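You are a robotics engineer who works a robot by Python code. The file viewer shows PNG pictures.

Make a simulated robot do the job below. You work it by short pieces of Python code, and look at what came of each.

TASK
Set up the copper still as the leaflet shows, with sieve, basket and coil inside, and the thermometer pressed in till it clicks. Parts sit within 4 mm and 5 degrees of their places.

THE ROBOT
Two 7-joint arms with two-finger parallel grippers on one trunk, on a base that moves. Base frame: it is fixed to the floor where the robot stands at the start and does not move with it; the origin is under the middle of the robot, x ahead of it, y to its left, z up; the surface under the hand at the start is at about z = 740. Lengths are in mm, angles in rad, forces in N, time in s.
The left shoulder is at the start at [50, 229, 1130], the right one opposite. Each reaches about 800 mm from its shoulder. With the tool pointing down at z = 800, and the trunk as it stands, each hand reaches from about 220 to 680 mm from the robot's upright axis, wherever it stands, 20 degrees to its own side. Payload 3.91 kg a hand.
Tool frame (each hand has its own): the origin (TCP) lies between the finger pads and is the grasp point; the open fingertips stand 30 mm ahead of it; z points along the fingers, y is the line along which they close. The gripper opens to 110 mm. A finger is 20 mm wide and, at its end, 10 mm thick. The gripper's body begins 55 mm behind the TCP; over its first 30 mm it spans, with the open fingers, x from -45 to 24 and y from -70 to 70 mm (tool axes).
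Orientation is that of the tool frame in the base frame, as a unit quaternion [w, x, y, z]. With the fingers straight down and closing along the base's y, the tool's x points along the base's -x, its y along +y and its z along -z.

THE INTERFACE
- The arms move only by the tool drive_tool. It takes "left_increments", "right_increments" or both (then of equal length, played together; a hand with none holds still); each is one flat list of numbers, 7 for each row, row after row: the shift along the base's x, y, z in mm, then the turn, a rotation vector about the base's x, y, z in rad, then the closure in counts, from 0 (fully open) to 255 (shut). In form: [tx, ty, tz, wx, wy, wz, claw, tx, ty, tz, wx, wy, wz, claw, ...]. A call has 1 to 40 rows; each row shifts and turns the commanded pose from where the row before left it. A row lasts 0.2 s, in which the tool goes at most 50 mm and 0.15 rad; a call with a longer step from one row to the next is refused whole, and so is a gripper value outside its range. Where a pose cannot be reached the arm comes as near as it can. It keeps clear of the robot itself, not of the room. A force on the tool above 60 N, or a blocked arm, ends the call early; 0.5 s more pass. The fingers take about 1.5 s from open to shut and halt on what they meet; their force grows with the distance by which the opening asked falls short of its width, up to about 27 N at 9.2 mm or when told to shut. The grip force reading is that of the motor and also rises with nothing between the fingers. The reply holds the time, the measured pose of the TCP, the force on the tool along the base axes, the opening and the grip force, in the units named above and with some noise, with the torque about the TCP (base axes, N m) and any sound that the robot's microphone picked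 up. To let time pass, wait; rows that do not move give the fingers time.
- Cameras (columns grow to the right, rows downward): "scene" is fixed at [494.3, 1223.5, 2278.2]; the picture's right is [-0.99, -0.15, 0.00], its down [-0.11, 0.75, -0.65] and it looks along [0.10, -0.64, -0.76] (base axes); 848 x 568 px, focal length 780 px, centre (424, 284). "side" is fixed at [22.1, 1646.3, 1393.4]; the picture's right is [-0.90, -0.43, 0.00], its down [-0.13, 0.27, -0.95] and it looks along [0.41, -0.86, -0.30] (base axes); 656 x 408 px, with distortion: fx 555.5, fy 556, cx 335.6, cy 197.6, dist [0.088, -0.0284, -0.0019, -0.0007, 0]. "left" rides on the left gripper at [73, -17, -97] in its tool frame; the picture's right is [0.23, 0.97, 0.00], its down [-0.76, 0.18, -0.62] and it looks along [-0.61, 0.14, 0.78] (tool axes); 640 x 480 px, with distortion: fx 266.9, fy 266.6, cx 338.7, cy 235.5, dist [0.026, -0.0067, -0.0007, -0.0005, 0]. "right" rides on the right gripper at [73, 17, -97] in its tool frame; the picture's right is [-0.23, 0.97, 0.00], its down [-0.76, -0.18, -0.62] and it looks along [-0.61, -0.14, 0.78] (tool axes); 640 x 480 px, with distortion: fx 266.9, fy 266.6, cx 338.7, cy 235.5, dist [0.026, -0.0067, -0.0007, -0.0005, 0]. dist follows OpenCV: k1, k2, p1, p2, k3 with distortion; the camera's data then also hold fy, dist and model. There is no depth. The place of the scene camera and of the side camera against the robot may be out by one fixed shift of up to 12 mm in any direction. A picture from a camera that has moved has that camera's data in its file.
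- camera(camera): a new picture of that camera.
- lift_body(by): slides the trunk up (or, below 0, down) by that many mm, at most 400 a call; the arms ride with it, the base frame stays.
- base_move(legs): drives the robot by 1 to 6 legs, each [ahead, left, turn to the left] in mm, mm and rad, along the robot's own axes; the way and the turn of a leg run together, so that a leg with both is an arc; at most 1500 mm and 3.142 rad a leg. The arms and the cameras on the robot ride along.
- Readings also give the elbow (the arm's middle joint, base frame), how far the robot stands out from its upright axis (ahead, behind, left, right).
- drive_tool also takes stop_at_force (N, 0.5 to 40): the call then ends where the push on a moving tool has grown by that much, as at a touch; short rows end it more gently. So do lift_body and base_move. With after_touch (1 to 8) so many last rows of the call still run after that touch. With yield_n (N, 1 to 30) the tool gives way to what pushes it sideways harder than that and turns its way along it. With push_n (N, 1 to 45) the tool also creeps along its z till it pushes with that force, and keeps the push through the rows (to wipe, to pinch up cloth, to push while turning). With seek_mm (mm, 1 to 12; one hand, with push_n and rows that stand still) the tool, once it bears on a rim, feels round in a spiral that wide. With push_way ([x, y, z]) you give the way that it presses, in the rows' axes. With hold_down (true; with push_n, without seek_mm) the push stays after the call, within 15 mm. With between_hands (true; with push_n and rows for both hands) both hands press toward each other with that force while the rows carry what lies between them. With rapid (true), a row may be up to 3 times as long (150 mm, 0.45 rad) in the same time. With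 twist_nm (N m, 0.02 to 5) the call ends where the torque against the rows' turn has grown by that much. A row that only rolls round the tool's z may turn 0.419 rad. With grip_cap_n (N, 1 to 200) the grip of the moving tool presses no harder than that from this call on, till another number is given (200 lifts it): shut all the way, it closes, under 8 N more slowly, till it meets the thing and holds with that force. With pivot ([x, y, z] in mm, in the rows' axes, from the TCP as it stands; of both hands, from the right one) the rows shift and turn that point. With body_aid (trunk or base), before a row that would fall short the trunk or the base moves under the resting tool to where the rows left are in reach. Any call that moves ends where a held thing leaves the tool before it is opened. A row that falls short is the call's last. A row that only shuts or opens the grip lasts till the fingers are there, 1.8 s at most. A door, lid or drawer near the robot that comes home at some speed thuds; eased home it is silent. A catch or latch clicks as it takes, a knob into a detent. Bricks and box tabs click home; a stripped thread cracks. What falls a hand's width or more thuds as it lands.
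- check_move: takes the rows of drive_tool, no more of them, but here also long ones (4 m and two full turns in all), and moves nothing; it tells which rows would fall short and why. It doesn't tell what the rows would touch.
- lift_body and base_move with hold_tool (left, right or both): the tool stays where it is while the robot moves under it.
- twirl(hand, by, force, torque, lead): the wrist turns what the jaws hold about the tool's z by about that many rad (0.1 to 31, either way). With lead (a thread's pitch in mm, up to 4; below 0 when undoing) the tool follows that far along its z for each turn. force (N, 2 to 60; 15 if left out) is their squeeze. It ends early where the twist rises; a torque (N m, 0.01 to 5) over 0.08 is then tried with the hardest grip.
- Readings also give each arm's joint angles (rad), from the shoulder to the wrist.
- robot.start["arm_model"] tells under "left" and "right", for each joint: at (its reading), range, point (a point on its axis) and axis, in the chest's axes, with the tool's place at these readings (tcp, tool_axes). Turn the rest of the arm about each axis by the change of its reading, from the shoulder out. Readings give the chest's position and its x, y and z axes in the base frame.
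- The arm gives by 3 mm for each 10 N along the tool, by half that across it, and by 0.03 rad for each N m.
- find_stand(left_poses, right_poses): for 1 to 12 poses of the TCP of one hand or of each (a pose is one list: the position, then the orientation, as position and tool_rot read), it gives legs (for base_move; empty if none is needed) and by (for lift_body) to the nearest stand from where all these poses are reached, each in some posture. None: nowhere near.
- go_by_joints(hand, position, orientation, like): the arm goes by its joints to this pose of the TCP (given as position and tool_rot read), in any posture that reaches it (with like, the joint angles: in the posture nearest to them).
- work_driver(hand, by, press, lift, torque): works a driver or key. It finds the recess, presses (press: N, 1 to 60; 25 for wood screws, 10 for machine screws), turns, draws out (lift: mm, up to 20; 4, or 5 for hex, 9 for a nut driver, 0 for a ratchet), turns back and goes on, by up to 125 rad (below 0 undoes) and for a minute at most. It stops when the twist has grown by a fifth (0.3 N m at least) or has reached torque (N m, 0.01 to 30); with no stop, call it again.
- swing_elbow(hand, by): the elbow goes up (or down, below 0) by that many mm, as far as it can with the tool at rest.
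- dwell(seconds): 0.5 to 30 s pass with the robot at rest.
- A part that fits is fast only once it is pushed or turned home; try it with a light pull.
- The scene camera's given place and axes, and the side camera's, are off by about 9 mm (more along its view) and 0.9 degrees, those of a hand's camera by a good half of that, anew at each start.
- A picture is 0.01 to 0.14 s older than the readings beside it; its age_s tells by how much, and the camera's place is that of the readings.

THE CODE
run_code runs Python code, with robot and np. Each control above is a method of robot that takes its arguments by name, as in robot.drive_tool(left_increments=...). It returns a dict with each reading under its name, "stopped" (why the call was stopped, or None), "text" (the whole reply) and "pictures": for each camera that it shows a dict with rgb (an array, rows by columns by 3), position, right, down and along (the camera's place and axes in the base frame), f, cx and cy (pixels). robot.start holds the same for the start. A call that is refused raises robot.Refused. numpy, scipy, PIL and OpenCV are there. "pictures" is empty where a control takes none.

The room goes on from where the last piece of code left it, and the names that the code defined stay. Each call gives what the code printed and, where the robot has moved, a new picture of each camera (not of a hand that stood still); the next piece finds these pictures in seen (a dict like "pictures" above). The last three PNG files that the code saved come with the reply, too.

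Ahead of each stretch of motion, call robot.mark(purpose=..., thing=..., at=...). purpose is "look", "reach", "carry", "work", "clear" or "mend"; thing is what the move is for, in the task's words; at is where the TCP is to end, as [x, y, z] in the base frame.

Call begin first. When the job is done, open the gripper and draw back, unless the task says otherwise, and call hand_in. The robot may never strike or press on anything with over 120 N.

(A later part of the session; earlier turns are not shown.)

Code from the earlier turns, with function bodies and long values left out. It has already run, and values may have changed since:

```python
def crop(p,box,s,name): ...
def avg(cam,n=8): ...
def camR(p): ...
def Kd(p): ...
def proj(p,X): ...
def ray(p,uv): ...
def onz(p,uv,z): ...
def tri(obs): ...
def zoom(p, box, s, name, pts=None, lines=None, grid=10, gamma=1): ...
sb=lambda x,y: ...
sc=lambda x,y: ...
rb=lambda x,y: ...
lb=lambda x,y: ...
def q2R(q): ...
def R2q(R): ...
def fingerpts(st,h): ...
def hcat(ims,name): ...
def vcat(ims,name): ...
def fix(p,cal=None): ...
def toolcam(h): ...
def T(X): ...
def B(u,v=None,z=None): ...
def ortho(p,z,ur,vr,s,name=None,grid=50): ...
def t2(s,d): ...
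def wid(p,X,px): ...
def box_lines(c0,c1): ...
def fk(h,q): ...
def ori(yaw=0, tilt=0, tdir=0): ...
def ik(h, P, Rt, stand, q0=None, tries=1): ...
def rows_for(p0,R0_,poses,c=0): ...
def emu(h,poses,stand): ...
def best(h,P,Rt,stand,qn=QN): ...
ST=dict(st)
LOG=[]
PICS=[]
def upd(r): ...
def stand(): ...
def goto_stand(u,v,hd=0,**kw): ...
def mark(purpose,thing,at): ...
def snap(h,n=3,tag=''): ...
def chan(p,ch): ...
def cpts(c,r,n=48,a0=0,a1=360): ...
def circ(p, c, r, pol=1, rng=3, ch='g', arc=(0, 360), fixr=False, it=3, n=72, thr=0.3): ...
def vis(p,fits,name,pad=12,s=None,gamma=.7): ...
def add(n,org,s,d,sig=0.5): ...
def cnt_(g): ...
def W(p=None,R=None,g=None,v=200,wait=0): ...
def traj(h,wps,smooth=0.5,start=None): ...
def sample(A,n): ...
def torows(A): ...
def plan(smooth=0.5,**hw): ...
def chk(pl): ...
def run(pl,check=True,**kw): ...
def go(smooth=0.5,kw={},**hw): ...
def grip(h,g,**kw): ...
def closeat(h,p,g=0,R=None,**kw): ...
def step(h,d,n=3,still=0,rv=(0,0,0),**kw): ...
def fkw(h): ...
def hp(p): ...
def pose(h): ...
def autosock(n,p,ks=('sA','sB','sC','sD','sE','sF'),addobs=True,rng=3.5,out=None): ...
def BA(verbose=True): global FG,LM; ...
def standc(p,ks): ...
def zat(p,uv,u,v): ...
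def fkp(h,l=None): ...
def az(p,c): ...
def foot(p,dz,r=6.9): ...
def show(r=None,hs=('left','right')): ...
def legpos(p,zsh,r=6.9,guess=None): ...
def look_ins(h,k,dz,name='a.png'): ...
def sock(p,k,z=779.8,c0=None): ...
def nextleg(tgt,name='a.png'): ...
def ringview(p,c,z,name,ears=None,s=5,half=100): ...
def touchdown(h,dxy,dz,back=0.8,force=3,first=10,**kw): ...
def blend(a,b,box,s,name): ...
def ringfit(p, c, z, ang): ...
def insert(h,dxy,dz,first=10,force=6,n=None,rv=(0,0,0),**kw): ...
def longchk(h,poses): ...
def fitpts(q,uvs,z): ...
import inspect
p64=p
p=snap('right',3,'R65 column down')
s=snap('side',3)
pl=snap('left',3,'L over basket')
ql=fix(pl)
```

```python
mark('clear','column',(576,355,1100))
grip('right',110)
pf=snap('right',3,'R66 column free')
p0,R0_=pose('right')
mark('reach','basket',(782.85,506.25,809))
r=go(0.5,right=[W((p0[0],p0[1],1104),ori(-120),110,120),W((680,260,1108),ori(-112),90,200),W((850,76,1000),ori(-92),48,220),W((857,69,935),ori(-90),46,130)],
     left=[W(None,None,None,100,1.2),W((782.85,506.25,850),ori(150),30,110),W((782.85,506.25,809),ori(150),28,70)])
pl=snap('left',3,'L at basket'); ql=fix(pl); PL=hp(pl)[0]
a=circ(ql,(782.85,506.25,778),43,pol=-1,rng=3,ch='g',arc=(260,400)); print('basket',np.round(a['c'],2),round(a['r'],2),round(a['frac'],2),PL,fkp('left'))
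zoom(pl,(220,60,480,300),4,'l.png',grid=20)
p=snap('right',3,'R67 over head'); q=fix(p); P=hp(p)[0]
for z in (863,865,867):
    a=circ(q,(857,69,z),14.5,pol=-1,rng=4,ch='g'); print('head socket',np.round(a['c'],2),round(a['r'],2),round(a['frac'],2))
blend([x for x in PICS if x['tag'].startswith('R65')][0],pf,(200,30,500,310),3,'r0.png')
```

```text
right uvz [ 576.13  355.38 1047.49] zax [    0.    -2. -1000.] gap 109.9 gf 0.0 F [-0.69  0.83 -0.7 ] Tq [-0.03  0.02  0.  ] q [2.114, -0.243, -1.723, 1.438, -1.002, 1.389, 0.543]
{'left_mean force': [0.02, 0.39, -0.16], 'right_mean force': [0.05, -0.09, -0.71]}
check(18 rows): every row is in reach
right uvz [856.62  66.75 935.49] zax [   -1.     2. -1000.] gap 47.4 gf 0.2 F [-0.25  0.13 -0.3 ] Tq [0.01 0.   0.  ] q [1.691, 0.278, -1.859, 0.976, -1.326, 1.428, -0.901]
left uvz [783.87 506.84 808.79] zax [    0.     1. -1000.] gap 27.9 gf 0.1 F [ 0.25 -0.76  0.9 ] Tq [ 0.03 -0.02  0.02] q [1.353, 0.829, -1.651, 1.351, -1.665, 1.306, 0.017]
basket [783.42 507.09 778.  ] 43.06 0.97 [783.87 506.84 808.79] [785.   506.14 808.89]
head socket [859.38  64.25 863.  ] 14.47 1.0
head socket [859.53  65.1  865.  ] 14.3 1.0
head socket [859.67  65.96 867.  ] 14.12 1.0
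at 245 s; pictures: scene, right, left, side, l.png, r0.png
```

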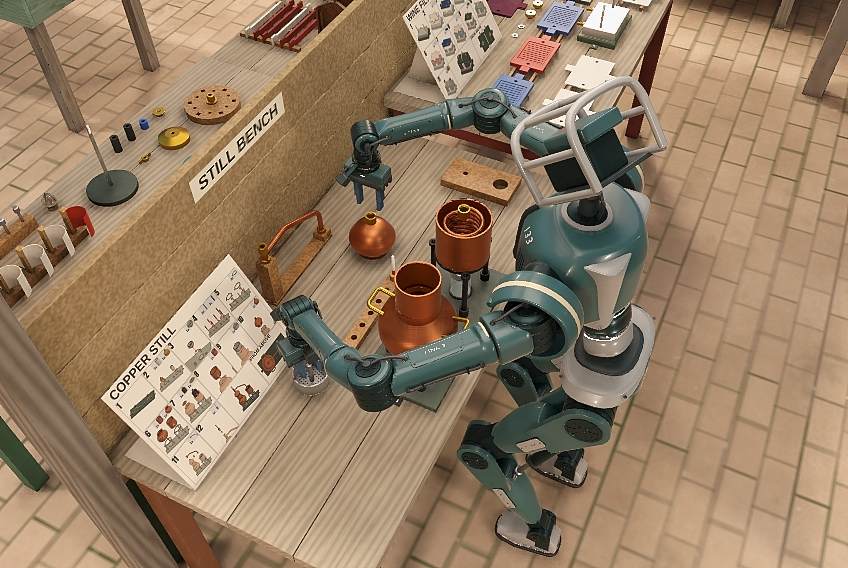

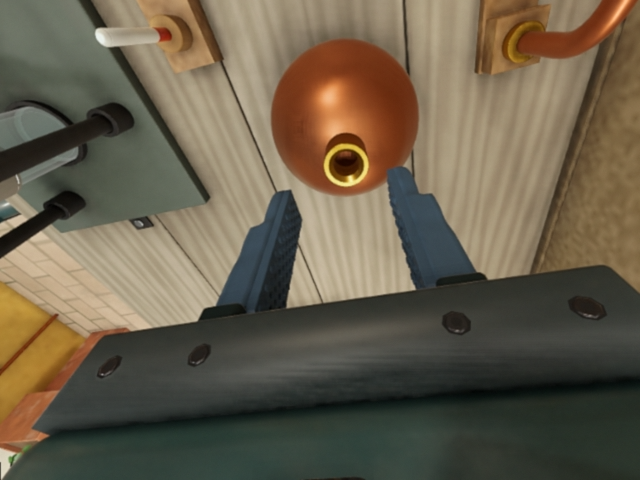

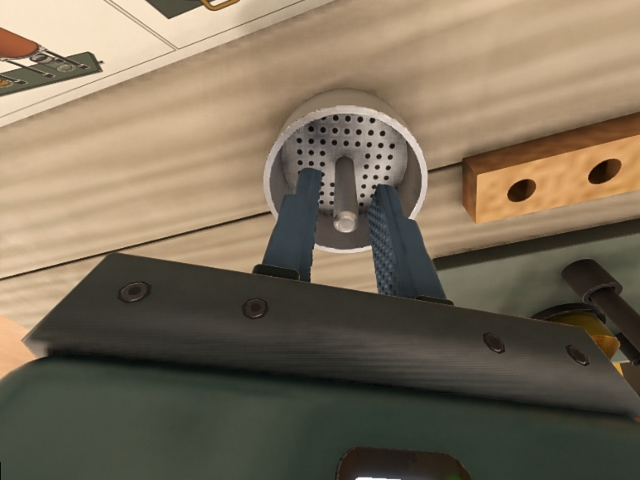

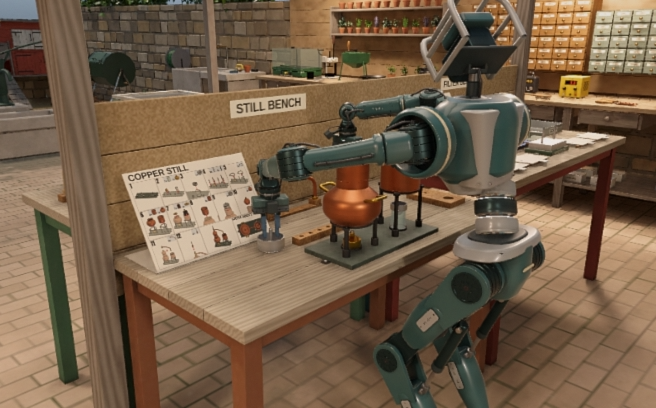

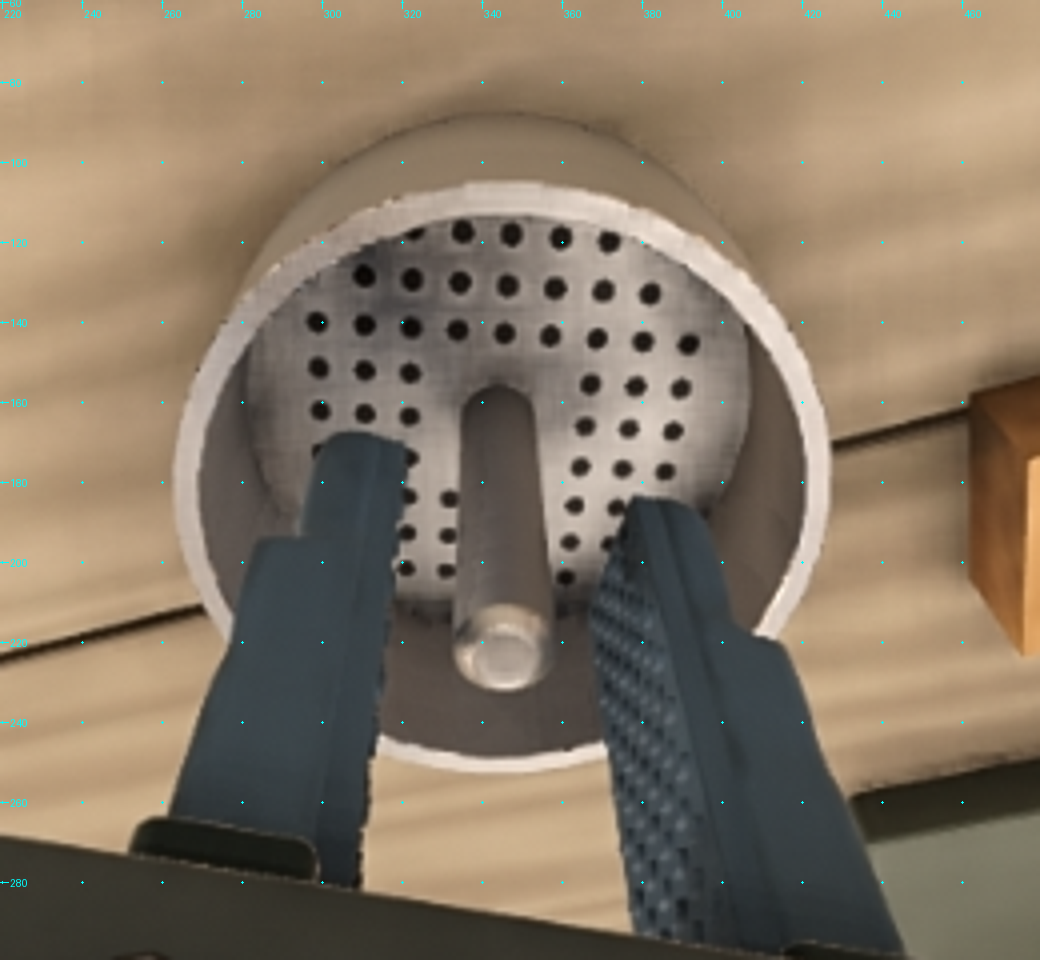

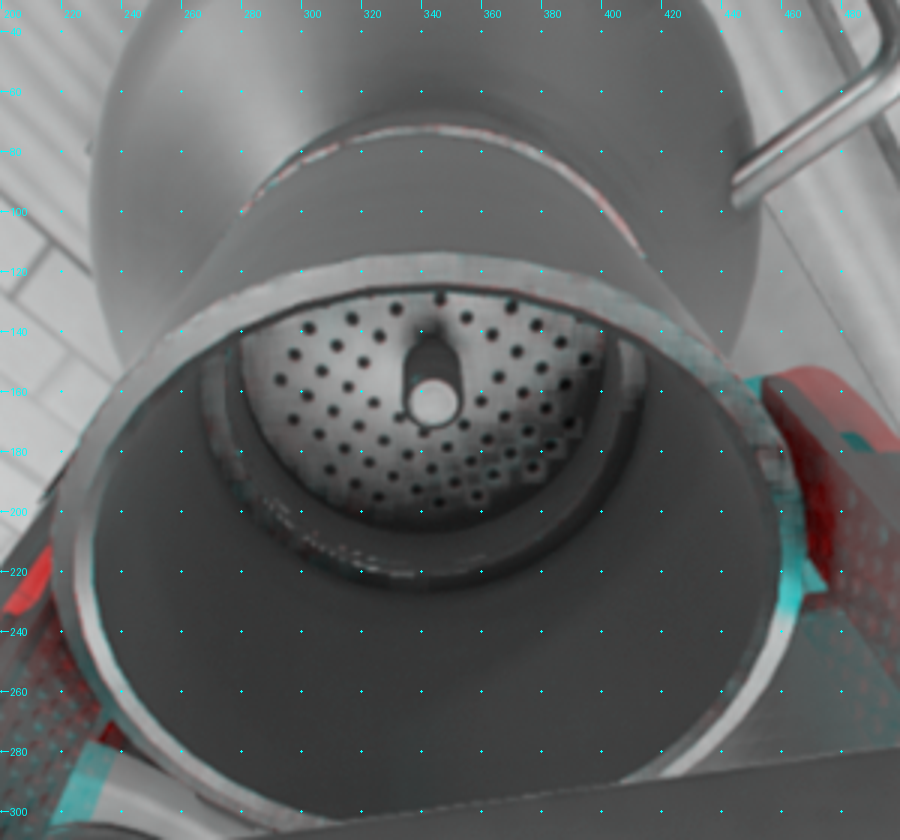

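```python
r=closeat('left',(783.4,507.1,808.8))
pg=snap('left',3,'L basket gripped'); print(hp(pg)[0],fkp('left'))
mark('carry','basket',(577.3,355,1138))
r=step('left',(0,0,24),n=3,still=2)
pl=snap('left',3,'L basket lifted'); ql=fix(pl); PL=hp(pl)[0]
a=circ(ql,(PL[0],PL[1],PL[2]-30.8),43,pol=-1,rng=3,ch='g',arc=(260,400)); print('basket',np.round(a['c']-PL,2),round(a['r'],2),round(a['frac'],2),PL,fkp('left'))
blend(pg,pl,(220,60,480,300),4,'l.png')
```

```text
left uvz [783.07 506.9  808.86] zax [   -1.     1. -1000.] gap 11.4 gf 26.7 F [ 0.31 -0.64  0.3 ] Tq [ 0.01  0.   -0.01] q [1.353, 0.831, -1.651, 1.356, -1.667, 1.306, 0.023]
[783.07 506.9  808.86] [784.32 505.91 809.04]
left uvz [782.43 506.55 833.41] zax [    0.     2. -1000.] gap 10.9 gf 26.7 F [-0.18  0.57  0.6 ] Tq [ 0.01  0.01 -0.04] q [1.391, 0.85, -1.634, 1.389, -1.653, 1.356, 0.03]
{'left_mean force': [-0.11, 0.14, 0.25], 'right_mean force': [-0.14, -0.33, -0.09]}
basket [  5.07  -0.19 -30.8 ] 39.14 0.28 [782.43 506.55 833.41] [784.08 505.89 833.27]
at 247 s; pictures: scene, left, side, l.png
```

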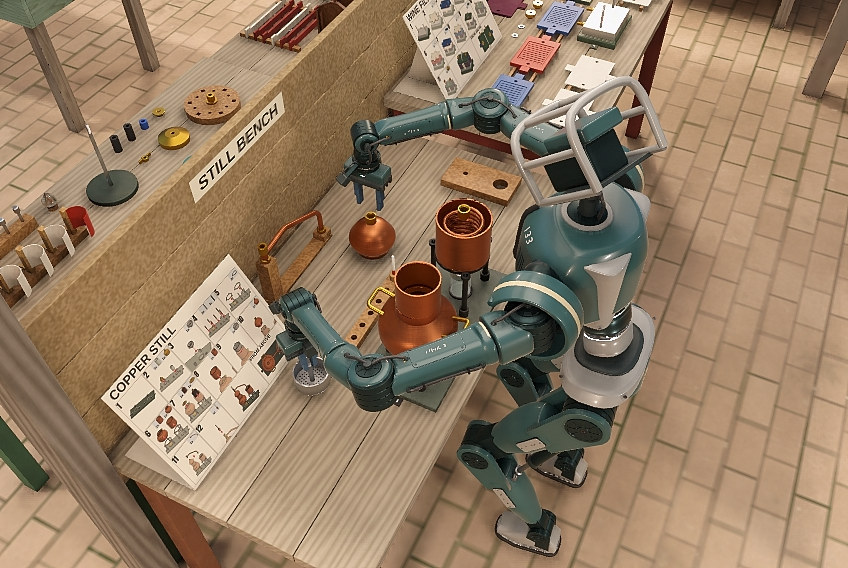

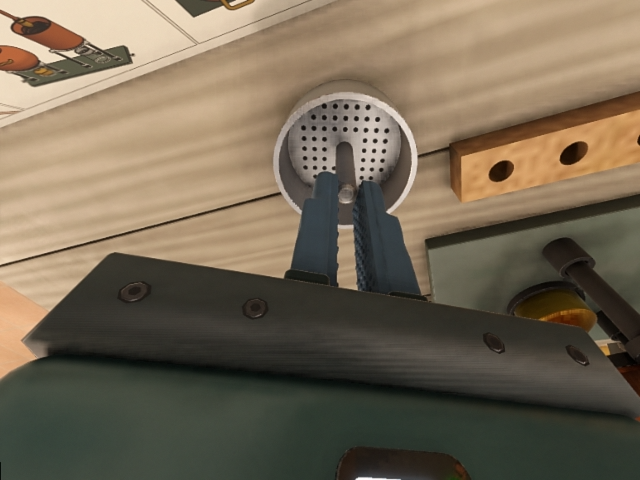

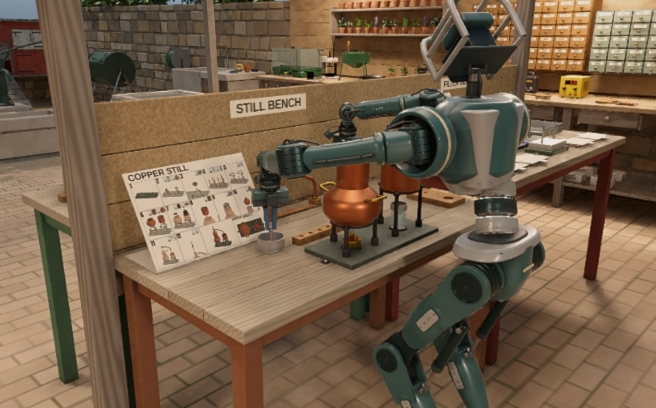

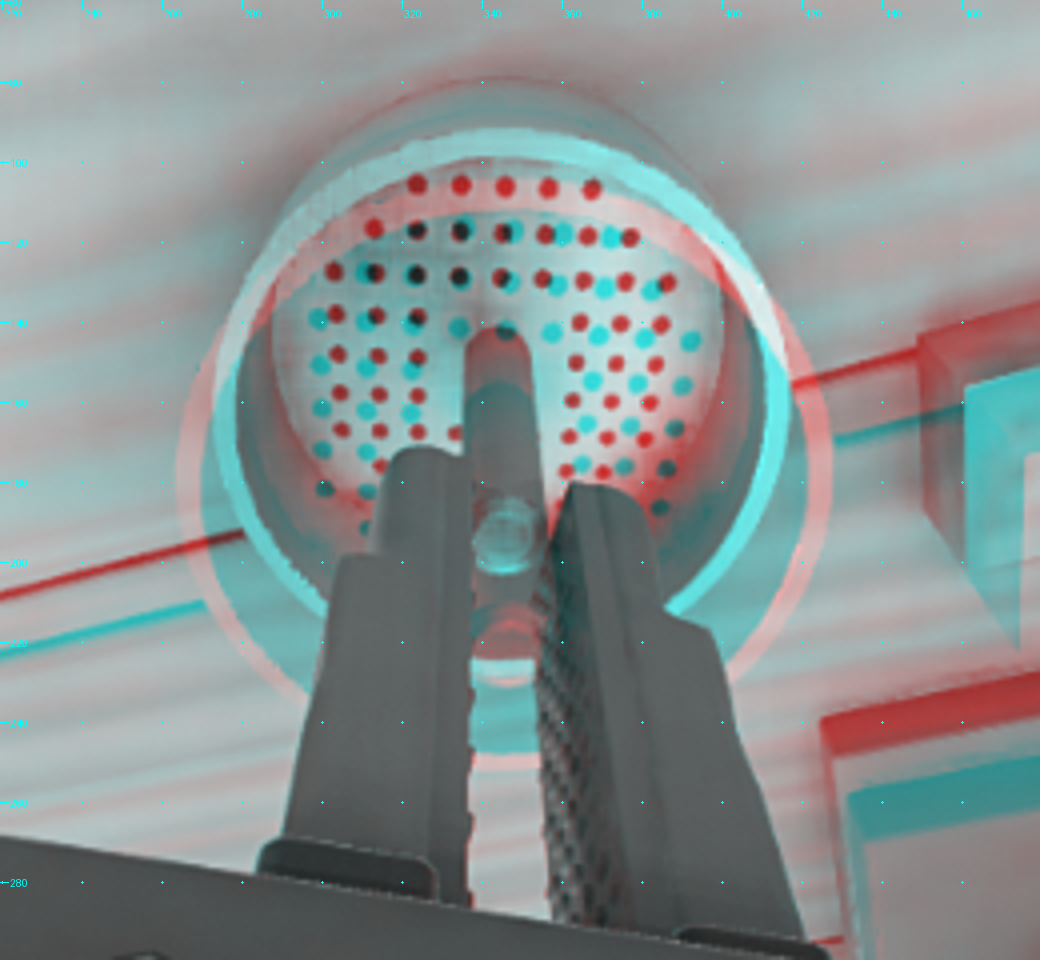

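```python
print(r['text'])
for z in (776,778,780,784):
    a=circ(ql,(783.4,507.1,z),43,pol=-1,rng=4,ch='g',arc=(260,400)); print('basket',np.round(a['c'],2),round(a['r'],2),round(a['frac'],2))
qg=fix(pg)
a=circ(qg,(783.4,507.1,778),43,pol=-1,rng=4,ch='g',arc=(260,400)); print('gripped',np.round(a['c'],2),round(a['r'],2),round(a['frac'],2))
hcat([zoom(pg,(300,130,400,260),7,None,grid=10),zoom(pl,(300,130,400,260),7,None,grid=10)],'l.png') if 'name' in inspect.signature(hcat).parameters or len(inspect.signature(hcat).parameters)>1 else hcat([zoom(pg,(300,130,400,260),7,None,grid=10),zoom(pl,(300,130,400,260),7,None,grid=10)]).save('l.png')
s=snap('side',4); zoom(s,(245,190,300,265),12,'s.png',grid=0)
for x in LOG[-4:]: print(x if isinstance(x,str) else str(x)[:1200]); print('--')
```

```text
time_s: 247.0
left_position: [902.9, 238.9, 835.0]
left_tool_rot: [0.0, 0.915, -0.403, 0.0]
left_contact_force: [0.0, 0.6, 0.6]
left_mean force: [-0.11, 0.14, 0.25]
left_ft_torque: [0.01, 0.01, -0.04]
left_finger_gap: 10.9
left_gripper_force: 26.7
left_joint angles: [1.391, 0.85, -1.634, 1.389, -1.653, 1.356, 0.03]
left_elbow: [696.2, 449.9, 1090.8]
right_position: [835.9, -201.1, 934.2]
right_tool_rot: [-0.002, 0.81, 0.586, 0.001]
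right_contact_force: [1.3, -0.1, 0.1]
right_mean force: [-0.14, -0.33, -0.09]
right_ft_torque: [0.04, -0.01, 0.0]
right_finger_gap: 47.4
right_gripper_force: 0.0
right_joint angles: [1.691, 0.278, -1.859, 0.977, -1.326, 1.428, -0.901]
right_elbow: [551.3, -283.8, 1161.7]
left joints allow a turn about the tool's z of: [2.967, -2.967]
trunk travel left (down, up): [-351.0, 152.0]
robot x, y, heading: [306.0, 102.7, -0.313]
stands out: [654.0, 295.0, 511.0, 367.0]
chest position: [306.1, 103.0, 1129.7]
chest axes: [[0.9523, -0.3053, 0.0001], [0.3053, 0.9523, 0.0], [-0.0001, 0.0, 1.0]]
basket [781.69 506.7  776.  ] 43.64 1.0
basket [782.6  506.46 778.  ] 43.06 1.0
basket [783.51 506.23 780.  ] 42.48 1.0
basket [785.32 505.78 784.  ] 41.34 1.0
gripped [782.88 506.82 778.  ] 43.13 0.99
{'stopped': None, 'text': "time_s: 240.6\nleft_position: [903.6, 241.9, 901.0]\nleft_tool_rot: [0.001, 0.914, -0.405, -0.002]\nleft_contact_force: [0.2, 0.5, -0.5]\nleft_mean force: [0.02, 0.39, -0.16]\nleft_ft_torque: [0.01, 0.03, -0.05]\nleft_finger_gap: 31.9\nleft_gripper_force: 0.1\nleft_joint angles: [1.513, 0.88, -1.611, 1.433, -1.592, 1.484, 0.033]\nleft_elbow: [694.6, 456.3, 1119.3]\nright_position: [659.3, 159.4, 1048.2]\nright_tool_rot: [0.001, 0.933, 0.359, -0.001]\nright_contact_force: [-0.4, 1.0, -0.7]\nright_mean force: [0.05, -0.09, -0.71]\nright_ft_torque: [-0.02, 0.03, 0.0]\nright_finger_gap: 109.9\nright_gripper_force: 0.0\nright_joint angles: [2.114, -0.243, -1.723, 1.438, -1.002, 1.389, 0.543]\nright_elbow: [557.0, -116.9, 1281.3]\nright joints allow a turn about the tool's z of: [2.269, -3.665]\ntrunk travel left (down, up): [-351.0, 152.0]\nrobot x, y, heading: [306.0, 102.7, -0.313]\nstands out: [624.0, 295.0, 517.0, 295.0]\nchest position: [306.1, 103.0, 1130.1]\nchest axes: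 [[0.9523, -0.3053, 0.0], [0.3053, 0.9523, 0.0], [0.0, 0.0, 1.0]]", 'time_s': 240.6, 'left_position': [903.6, 241.9, 901.0], 'left_tool_rot': [0.001, 0.914, -0.405, -0.002], 'left_contact
--
{'stopped': None, 'text': "time_s: 244.6\nleft_position: [904.0, 239.5, 809.0]\nleft_tool_rot: [0.0, 0.915, -0.403, 0.0]\nleft_contact_force: [0.0, -0.8, 0.9]\nleft_ft_torque: [0.02, -0.03, 0.02]\nleft_finger_gap: 27.9\nleft_gripper_force: 0.1\nleft_joint angles: [1.353, 0.829, -1.651, 1.351, -1.665, 1.306, 0.017]\nleft_elbow: [696.3, 445.6, 1080.0]\nright_position: [835.9, -201.2, 934.0]\nright_tool_rot: [-0.001, 0.81, 0.587, 0.002]\nright_contact_force: [-0.2, 0.2, -0.3]\nright_ft_torque: [0.01, 0.0, 0.0]\nright_finger_gap: 47.4\nright_gripper_force: 0.2\nright_joint angles: [1.691, 0.278, -1.859, 0.976, -1.326, 1.428, -0.901]\nright_elbow: [551.3, -283.8, 1161.7]\nleft joints allow a turn about the tool's z of: [2.967, -2.967]\nright joints allow a turn about the tool's z of: [4.014, -2.094]\ntrunk travel left (down, up): [-351.0, 152.0]\nrobot x, y, heading: [306.0, 102.7, -0.313]\nstands out: [654.0, 295.0, 506.0, 367.0]\nchest position: [306.1, 103.0, 1129.7]\nchest axes: [[0.9523, -0.3053, 0.0], [0.3053, 0.9523, 0.0], [0.0, 0.0, 1.0]]", 'time_s': 244.6, 'left_position': [904.0, 239.5, 809.0], 'left_tool_rot': [0.0, 0.915, -0.403, 0.0], 'left_contact_force': [0.0, -0.8, 0.9],
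--
{'stopped': None, 'text': "time_s: 245.7\nleft_position: [901.9, 241.2, 810.3]\nleft_tool_rot: [0.0, 0.915, -0.403, 0.0]\nleft_contact_force: [0.1, -0.7, 0.3]\nleft_ft_torque: [0.01, 0.0, -0.01]\nleft_finger_gap: 11.4\nleft_gripper_force: 26.7\nleft_joint angles: [1.353, 0.831, -1.651, 1.356, -1.667, 1.306, 0.023]\nleft_elbow: [695.2, 444.7, 1080.0]\nright_position: [836.0, -201.1, 934.2]\nright_tool_rot: [-0.002, 0.81, 0.586, 0.001]\nright_contact_force: [-0.1, -0.5, -0.1]\nright_ft_torque: [0.05, -0.02, 0.02]\nright_finger_gap: 47.4\nright_gripper_force: 0.0\nright_joint angles: [1.691, 0.278, -1.859, 0.977, -1.326, 1.428, -0.901]\nright_elbow: [551.3, -283.8, 1161.7]\nleft joints allow a turn about the tool's z of: [2.967, -2.967]\ntrunk travel left (down, up): [-351.0, 152.0]\nrobot x, y, heading: [306.0, 102.7, -0.313]\nstands out: [654.0, 295.0, 507.0, 367.0]\nchest position: [306.1, 103.0, 1129.7]\nchest axes: [[0.9523, -0.3053, 0.0], [0.3053, 0.9523, 0.0], [0.0, 0.0, 1.0]]", 'time_s': 245.7, 'left_position': [901.9, 241.2, 810.3], 'left_tool_rot': [0.0, 0.915, -0.403, 0.0], 'left_contact_force': [0.1, -0.7, 0.3], 'left_ft_torque': [0.01, 0.0, -0.01], 'left_finger_gap': 11.4
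--
{'stopped': None, 'text': "time_s: 247.0\nleft_position: [902.9, 238.9, 835.0]\nleft_tool_rot: [0.0, 0.915, -0.403, 0.0]\nleft_contact_force: [0.0, 0.6, 0.6]\nleft_mean force: [-0.11, 0.14, 0.25]\nleft_ft_torque: [0.01, 0.01, -0.04]\nleft_finger_gap: 10.9\nleft_gripper_force: 26.7\nleft_joint angles: [1.391, 0.85, -1.634, 1.389, -1.653, 1.356, 0.03]\nleft_elbow: [696.2, 449.9, 1090.8]\nright_position: [835.9, -201.1, 934.2]\nright_tool_rot: [-0.002, 0.81, 0.586, 0.001]\nright_contact_force: [1.3, -0.1, 0.1]\nright_mean force: [-0.14, -0.33, -0.09]\nright_ft_torque: [0.04, -0.01, 0.0]\nright_finger_gap: 47.4\nright_gripper_force: 0.0\nright_joint angles: [1.691, 0.278, -1.859, 0.977, -1.326, 1.428, -0.901]\nright_elbow: [551.3, -283.8, 1161.7]\nleft joints allow a turn about the tool's z of: [2.967, -2.967]\ntrunk travel left (down, up): [-351.0, 152.0]\nrobot x, y, heading: [306.0, 102.7, -0.313]\nstands out: [654.0, 295.0, 511.0, 367.0]\nchest position: [306.1, 103.0, 1129.7]\nchest axes: [[0.9523, -0.3053, 0.0001], [0.3053, 0.9523, 0.0], [-0.0001, 0.0, 1.0]]", 'time_s': 247.0, 'left_position': [902.9, 238.9, 835.0], 'left_tool_rot': [0.0, 0.915, -0.403, 0.0], 'left_contact_force'
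--
at 247 s; pictures: l.png, s.png
```

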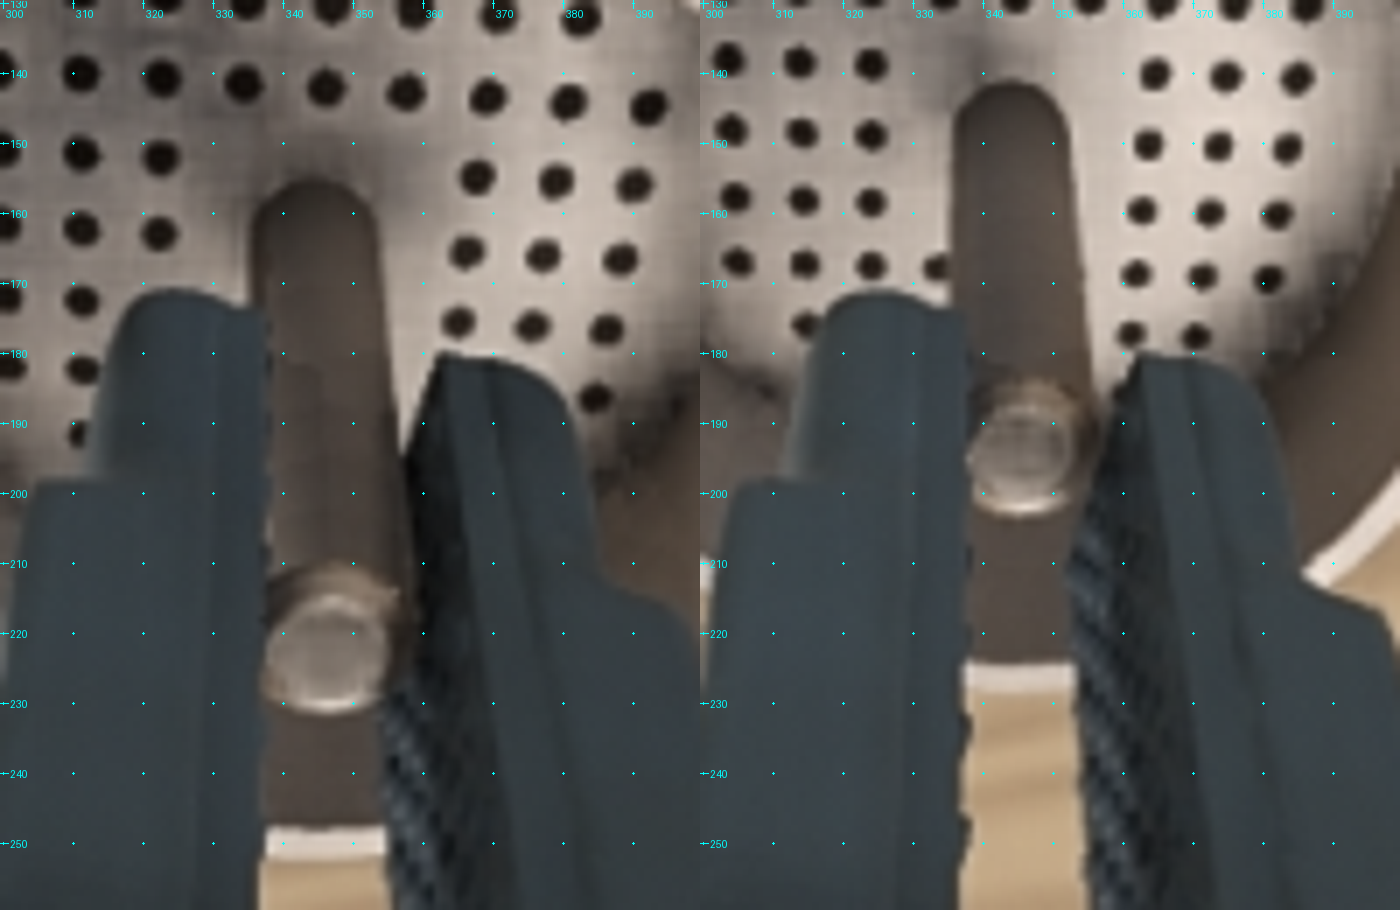

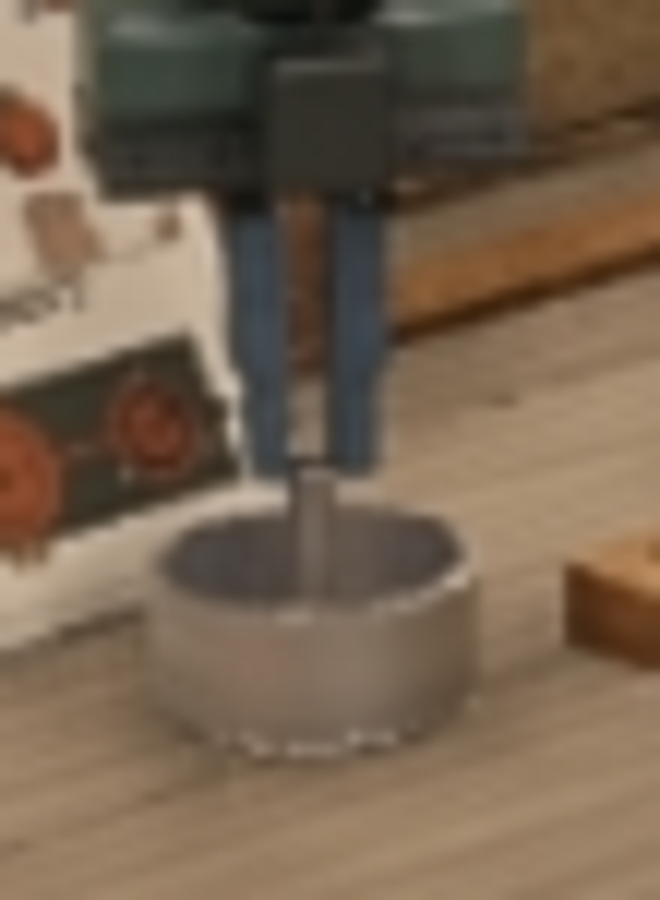

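```python
mark('mend','basket',(782.6,506.5,800))
grip('left',24)
r=go(0.3,left=[W((782.6,506.5,800),ori(150),24,70)])
pl=snap('left',3,'L at basket 2'); ql=fix(pl); PL=hp(pl)[0]
a=circ(ql,(782.85,506.25,778),43,pol=-1,rng=3,ch='g',arc=(260,400)); print('basket',np.round(a['c'],2),round(a['r'],2),round(a['frac'],2),PL,fkp('left'))
r=closeat('left',(a['c'][0],a['c'][1],PL[2]))
pg=snap('left',3,'L basket gripped 2'); print(hp(pg)[0],fkp('left'))
mark('carry','basket',(577.3,355,1130))
r=step('left',(0,0,12),n=3,still=2)
pl=snap('left',3,'L basket lifted 2'); ql=fix(pl); PL=hp(pl)[0]
a=circ(ql,(PL[0],PL[1],PL[2]-22),43,pol=-1,rng=3,ch='g',arc=(260,400)); print('basket',np.round(a['c']-PL,2),round(a['r'],2),round(a['frac'],2),PL,fkp('left'))
blend(pg,pl,(220,60,480,300),4,'l.png')
```

```text
left uvz [782.57 505.15 833.62] zax [    0.     2. -1000.] gap 24.0 gf 0.0 F [-0.06  0.19  0.4 ] Tq [-0.01  0.01  0.03] q [1.389, 0.85, -1.635, 1.389, -1.655, 1.353, 0.03]
{'left_mean force': [-0.3, -0.01, 0.13], 'right_mean force': [0.13, -0.16, 0.02]}
check(4 rows): every row is in reach
left uvz [784.23 508.94 799.43] zax [   -2.     1. -1000.] gap 24.0 gf 0.0 F [-0.2  -0.69 -0.6 ] Tq [-0.03  0.01 -0.03] q [1.33, 0.822, -1.646, 1.332, -1.674, 1.288, 0.0]
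basket [782.59 507.16 778.  ] 43.52 0.99 [784.23 508.94 799.43] [785.63 507.49 798.83]
left uvz [781.65 505.5  798.08] zax [   -0.    -2. -1000.] gap 11.5 gf 26.9 F [-0.12  0.38  0.  ] Tq [0.03 0.02 0.01] q [1.33, 0.827, -1.648, 1.346, -1.677, 1.288, 0.009]
[781.65 505.5  798.08] [783.11 506.37 798.68]
left uvz [781.37 507.81 810.72] zax [    1.     0. -1000.] gap 11.4 gf 27.2 F [-0.29 -0.41 -1.7 ] Tq [ 0.   -0.01 -0.01] q [1.349, 0.84, -1.639, 1.367, -1.672, 1.312, 0.014]
{'left_mean force': [0.03, 0.37, -0.5], 'right_mean force': [0.0, 0.09, -0.12]}
basket [ -0.01  -0.46 -22.  ] 43.81 1.0 [781.37 507.81 810.72] [783.01 506.89 811.04]
at 251 s; pictures: scene, left, side, l.png
```

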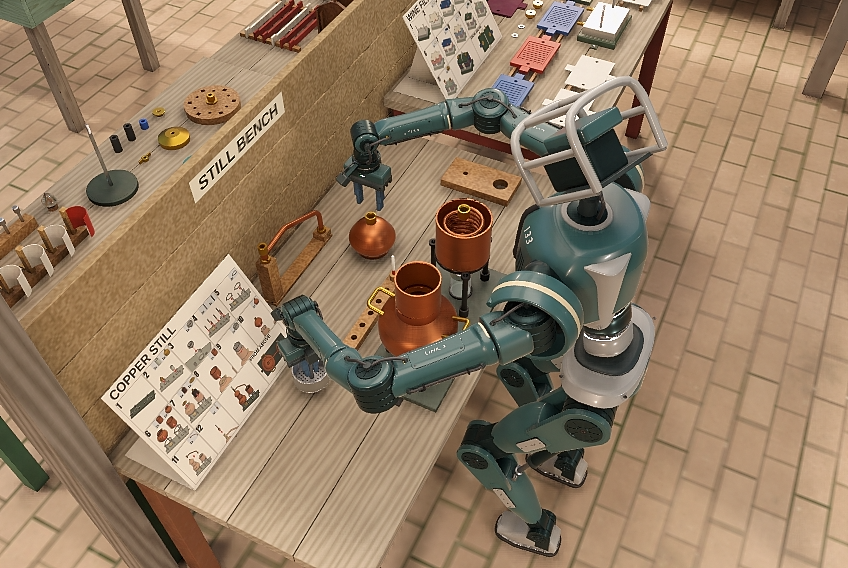

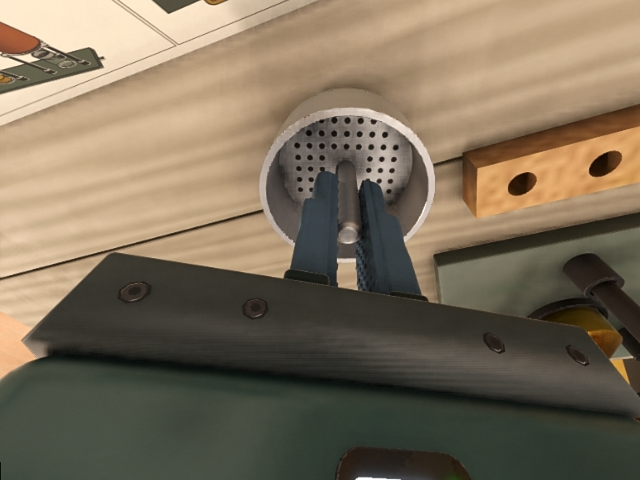

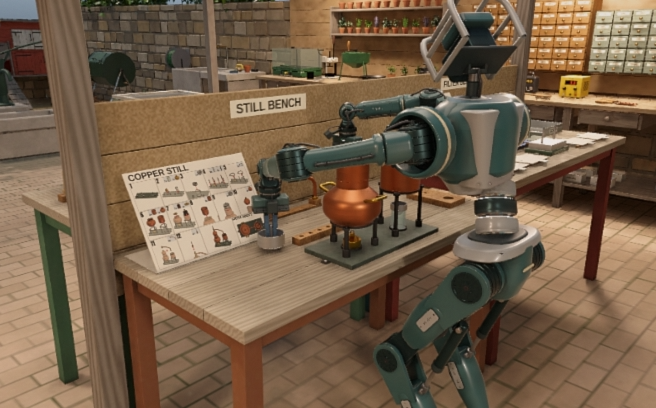

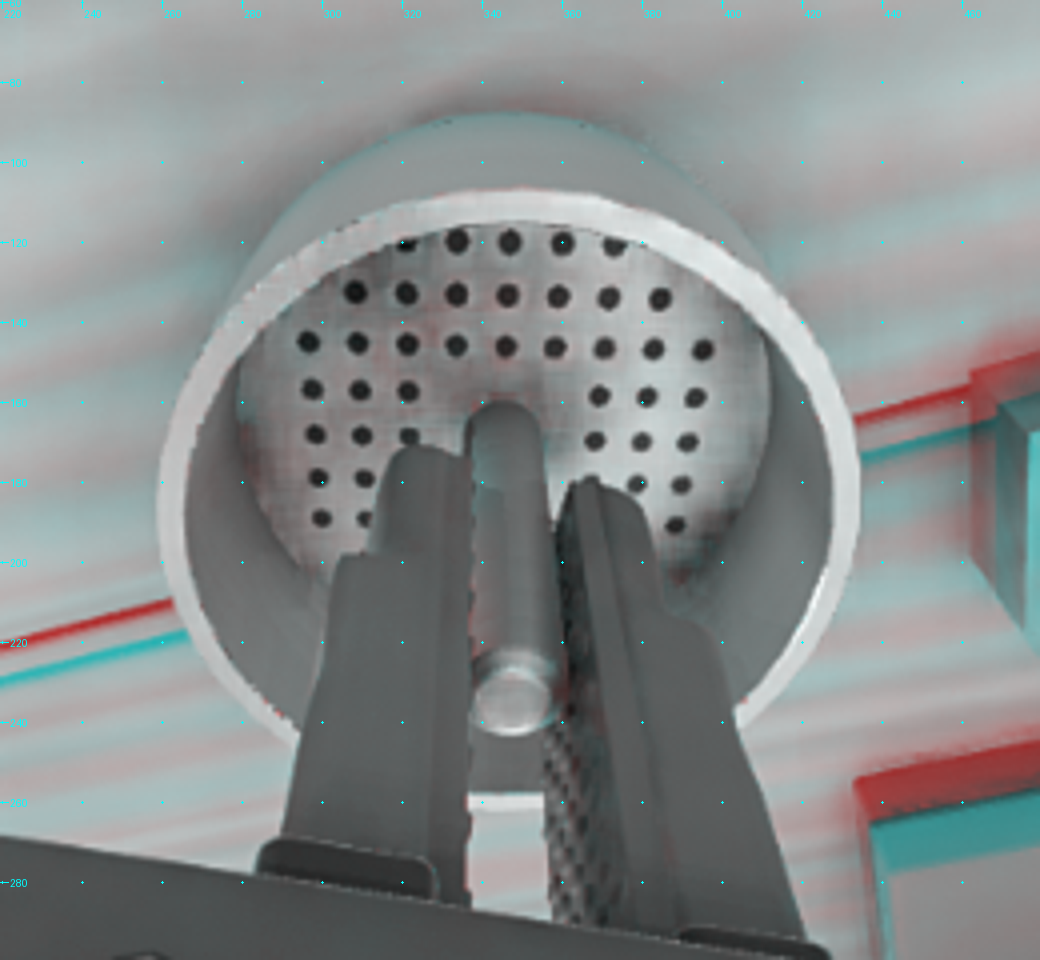

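```python
pl2=pl
r=go(0.5,left=[W((780,505,870),ori(150),0,120),W((760,488,1020),ori(150),0,190),W((650,405,1152),ori(150),0,190),W((579,356,1152),ori(150),0,150),W((577.3,355,1129),ori(150),0,80)])
pl=snap('left',3,'L basket over column'); ql=fix(pl); PL,RL=hp(pl)
a=circ(ql,(PL[0],PL[1],PL[2]-20),43,pol=-1,rng=2,ch='g',arc=(260,400)); print('basket',np.round(a['c'],2),round(a['r'],2),round(a['frac'],2),PL,fkp('left'))
zoom(pl,(220,40,480,300),4,'l.png',grid=20)
blend(pl2,pl,(220,60,480,300),3,'l0.png')
```

```text
check(19 rows): every row is in reach
left uvz [ 577.81  354.55 1130.5 ] zax [   -5.    -2. -1000.] gap 11.4 gf 27.0 F [ 0.73  0.03 -1.1 ] Tq [ 0.02  0.01 -0.01] q [2.173, 0.822, -1.56, 2.105, -0.977, 1.738, 0.815]
basket [ 579.57  353.28 1110.5 ] 42.47 0.96 [ 577.81  354.55 1130.5 ] [ 579.16  353.43 1131.06]
at 255 s; pictures: scene, left, side, l.png, l0.png
```

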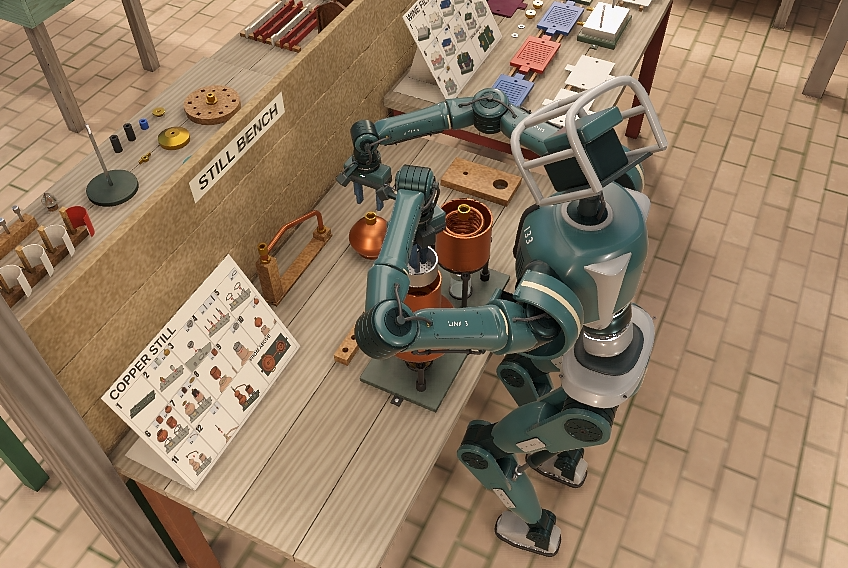

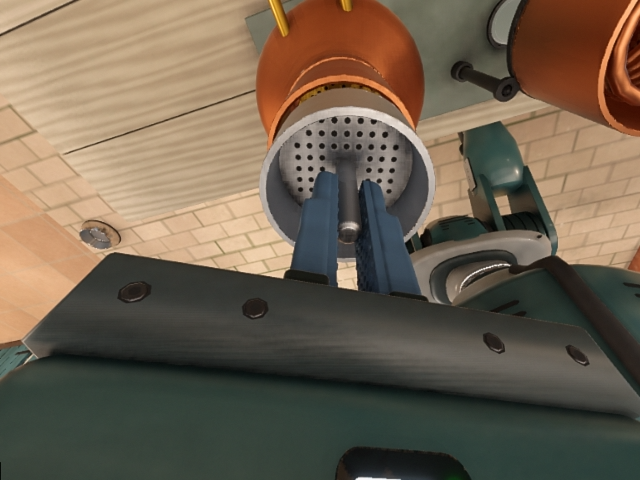

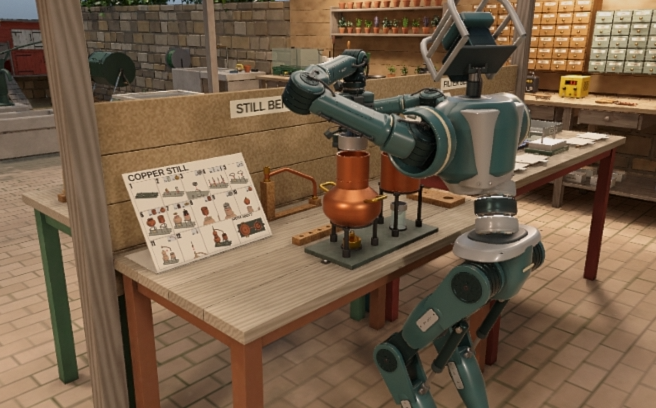

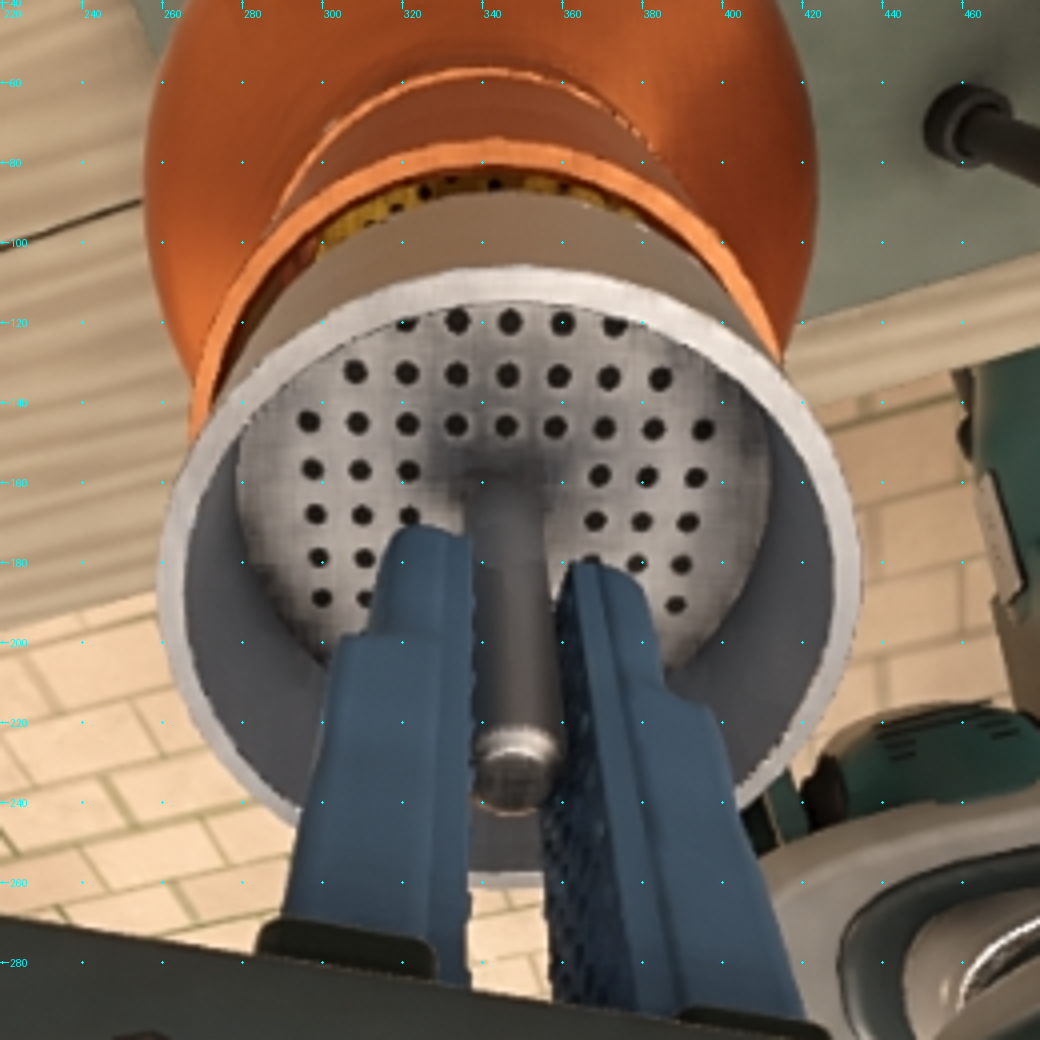

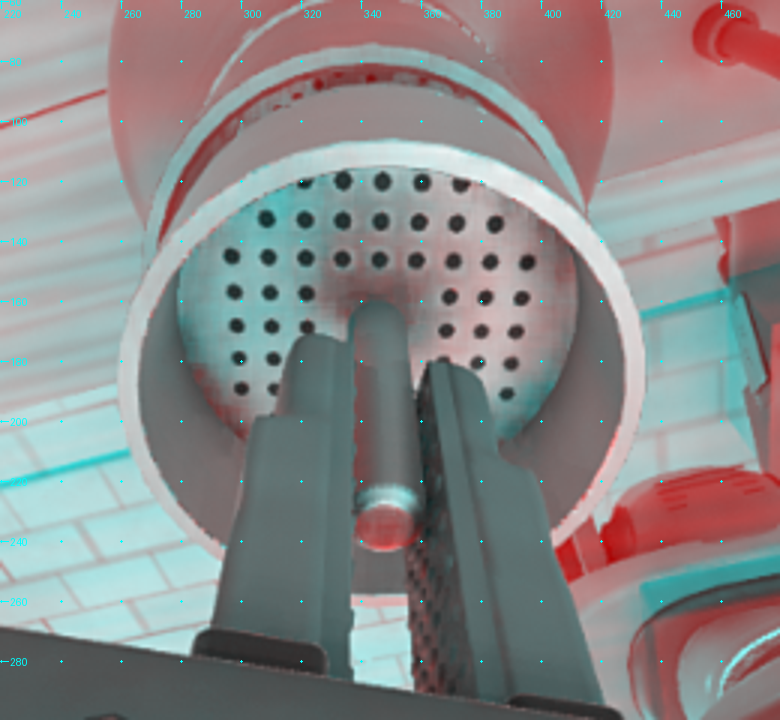

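```python
for z in (1053,1055,1057):
    a=circ(ql,(577.3,355,z),49.3,pol=-1,rng=2.5,ch='g',arc=(280,385)); a2=circ(ql,(577.3,355,z),49.3,pol=-1,rng=2.5,ch='g',arc=(280,385),fixr=True); b=circ(ql,(577.3,355,z),45.8,pol=1,rng=2,ch='g',arc=(285,375))
    print(z,np.round(a['c'],2),round(a['r'],2),round(a['frac'],2),'fix',np.round(a2['c'][:2],2),'| inner',np.round(b['c'],2),round(b['r'],2))
for dz in (19,20,21,22):
    a=circ(ql,(PL[0]+1,PL[1]-1,PL[2]-dz),43,pol=1,rng=2,ch='sat',arc=(190,260),fixr=True); b=circ(ql,(PL[0]+1,PL[1]-1,PL[2]-dz),43,pol=-1,rng=2,ch='g',arc=(230,430)); print(dz,np.round(b['c'],2),round(b['r'],2),round(b['frac'],2))
a=circ(ql,(PL[0]+1,PL[1]-1,PL[2]-57),43,pol=1,rng=2,ch='sat',arc=(290,370),fixr=True); print('bottom',np.round(a['c'],2),a['frac'])
print('stem top',T(onz(ql,[347.8,235],PL[2]+6)))
```

```text
1053 [ 575.93  355.99 1053.  ] 49.62 1.0 fix [576.26 355.83] | inner [ 575.26  356.35 1053.  ] 47.44
1055 [ 576.77  355.78 1055.  ] 49.03 1.0 fix [576.5  355.92] | inner [ 576.11  356.14 1055.  ] 46.87
1057 [ 577.59  355.56 1057.  ] 48.45 1.0 fix [576.74 355.99] | inner [ 576.91  355.93 1057.  ] 46.35
19 [ 580.    353.26 1111.5 ] 42.25 0.81
20 [ 579.43  353.4  1110.5 ] 42.62 0.82
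21 [ 578.82  353.55 1109.5 ] 43.01 0.81
22 [ 578.23  353.69 1108.5 ] 43.39 0.81
bottom [ 579.5   353.71 1073.5 ] 0.875
stem top [ 577.54  353.99 1136.5 ]
at 255 s; pictures: none, as the robot has not moved
```

```python
mark('carry','basket',(575.2,356.7,1039))
r=insert('left',(-2.6,2.2),102,first=8,force=4,n=19)
pd_=snap('left',3,'L basket down'); ql=fix(pd_); PL,RL=hp(pd_)
zoom(pd_,(170,40,520,320),3,'l.png',grid=20)
blend(pl,pd_,(220,60,480,300),3,'l0.png')
```

```text
STOPPED: stopped in row 20 (left hand): the force on the tool changed by as much as was asked; the 
left uvz [ 576.22  355.31 1041.77] zax [   -2.    -3. -1000.] gap 11.4 gf 27.1 F [0.13 0.25 0.6 ] Tq [ 0.04 -0.06  0.  ] q [2.03, 0.873, -1.674, 2.267, -1.182, 1.576, 0.857]
travel 89.4 fk [ 577.06  355.87 1041.69]
at 260 s; pictures: scene, left, side, l.png, l0.png
```

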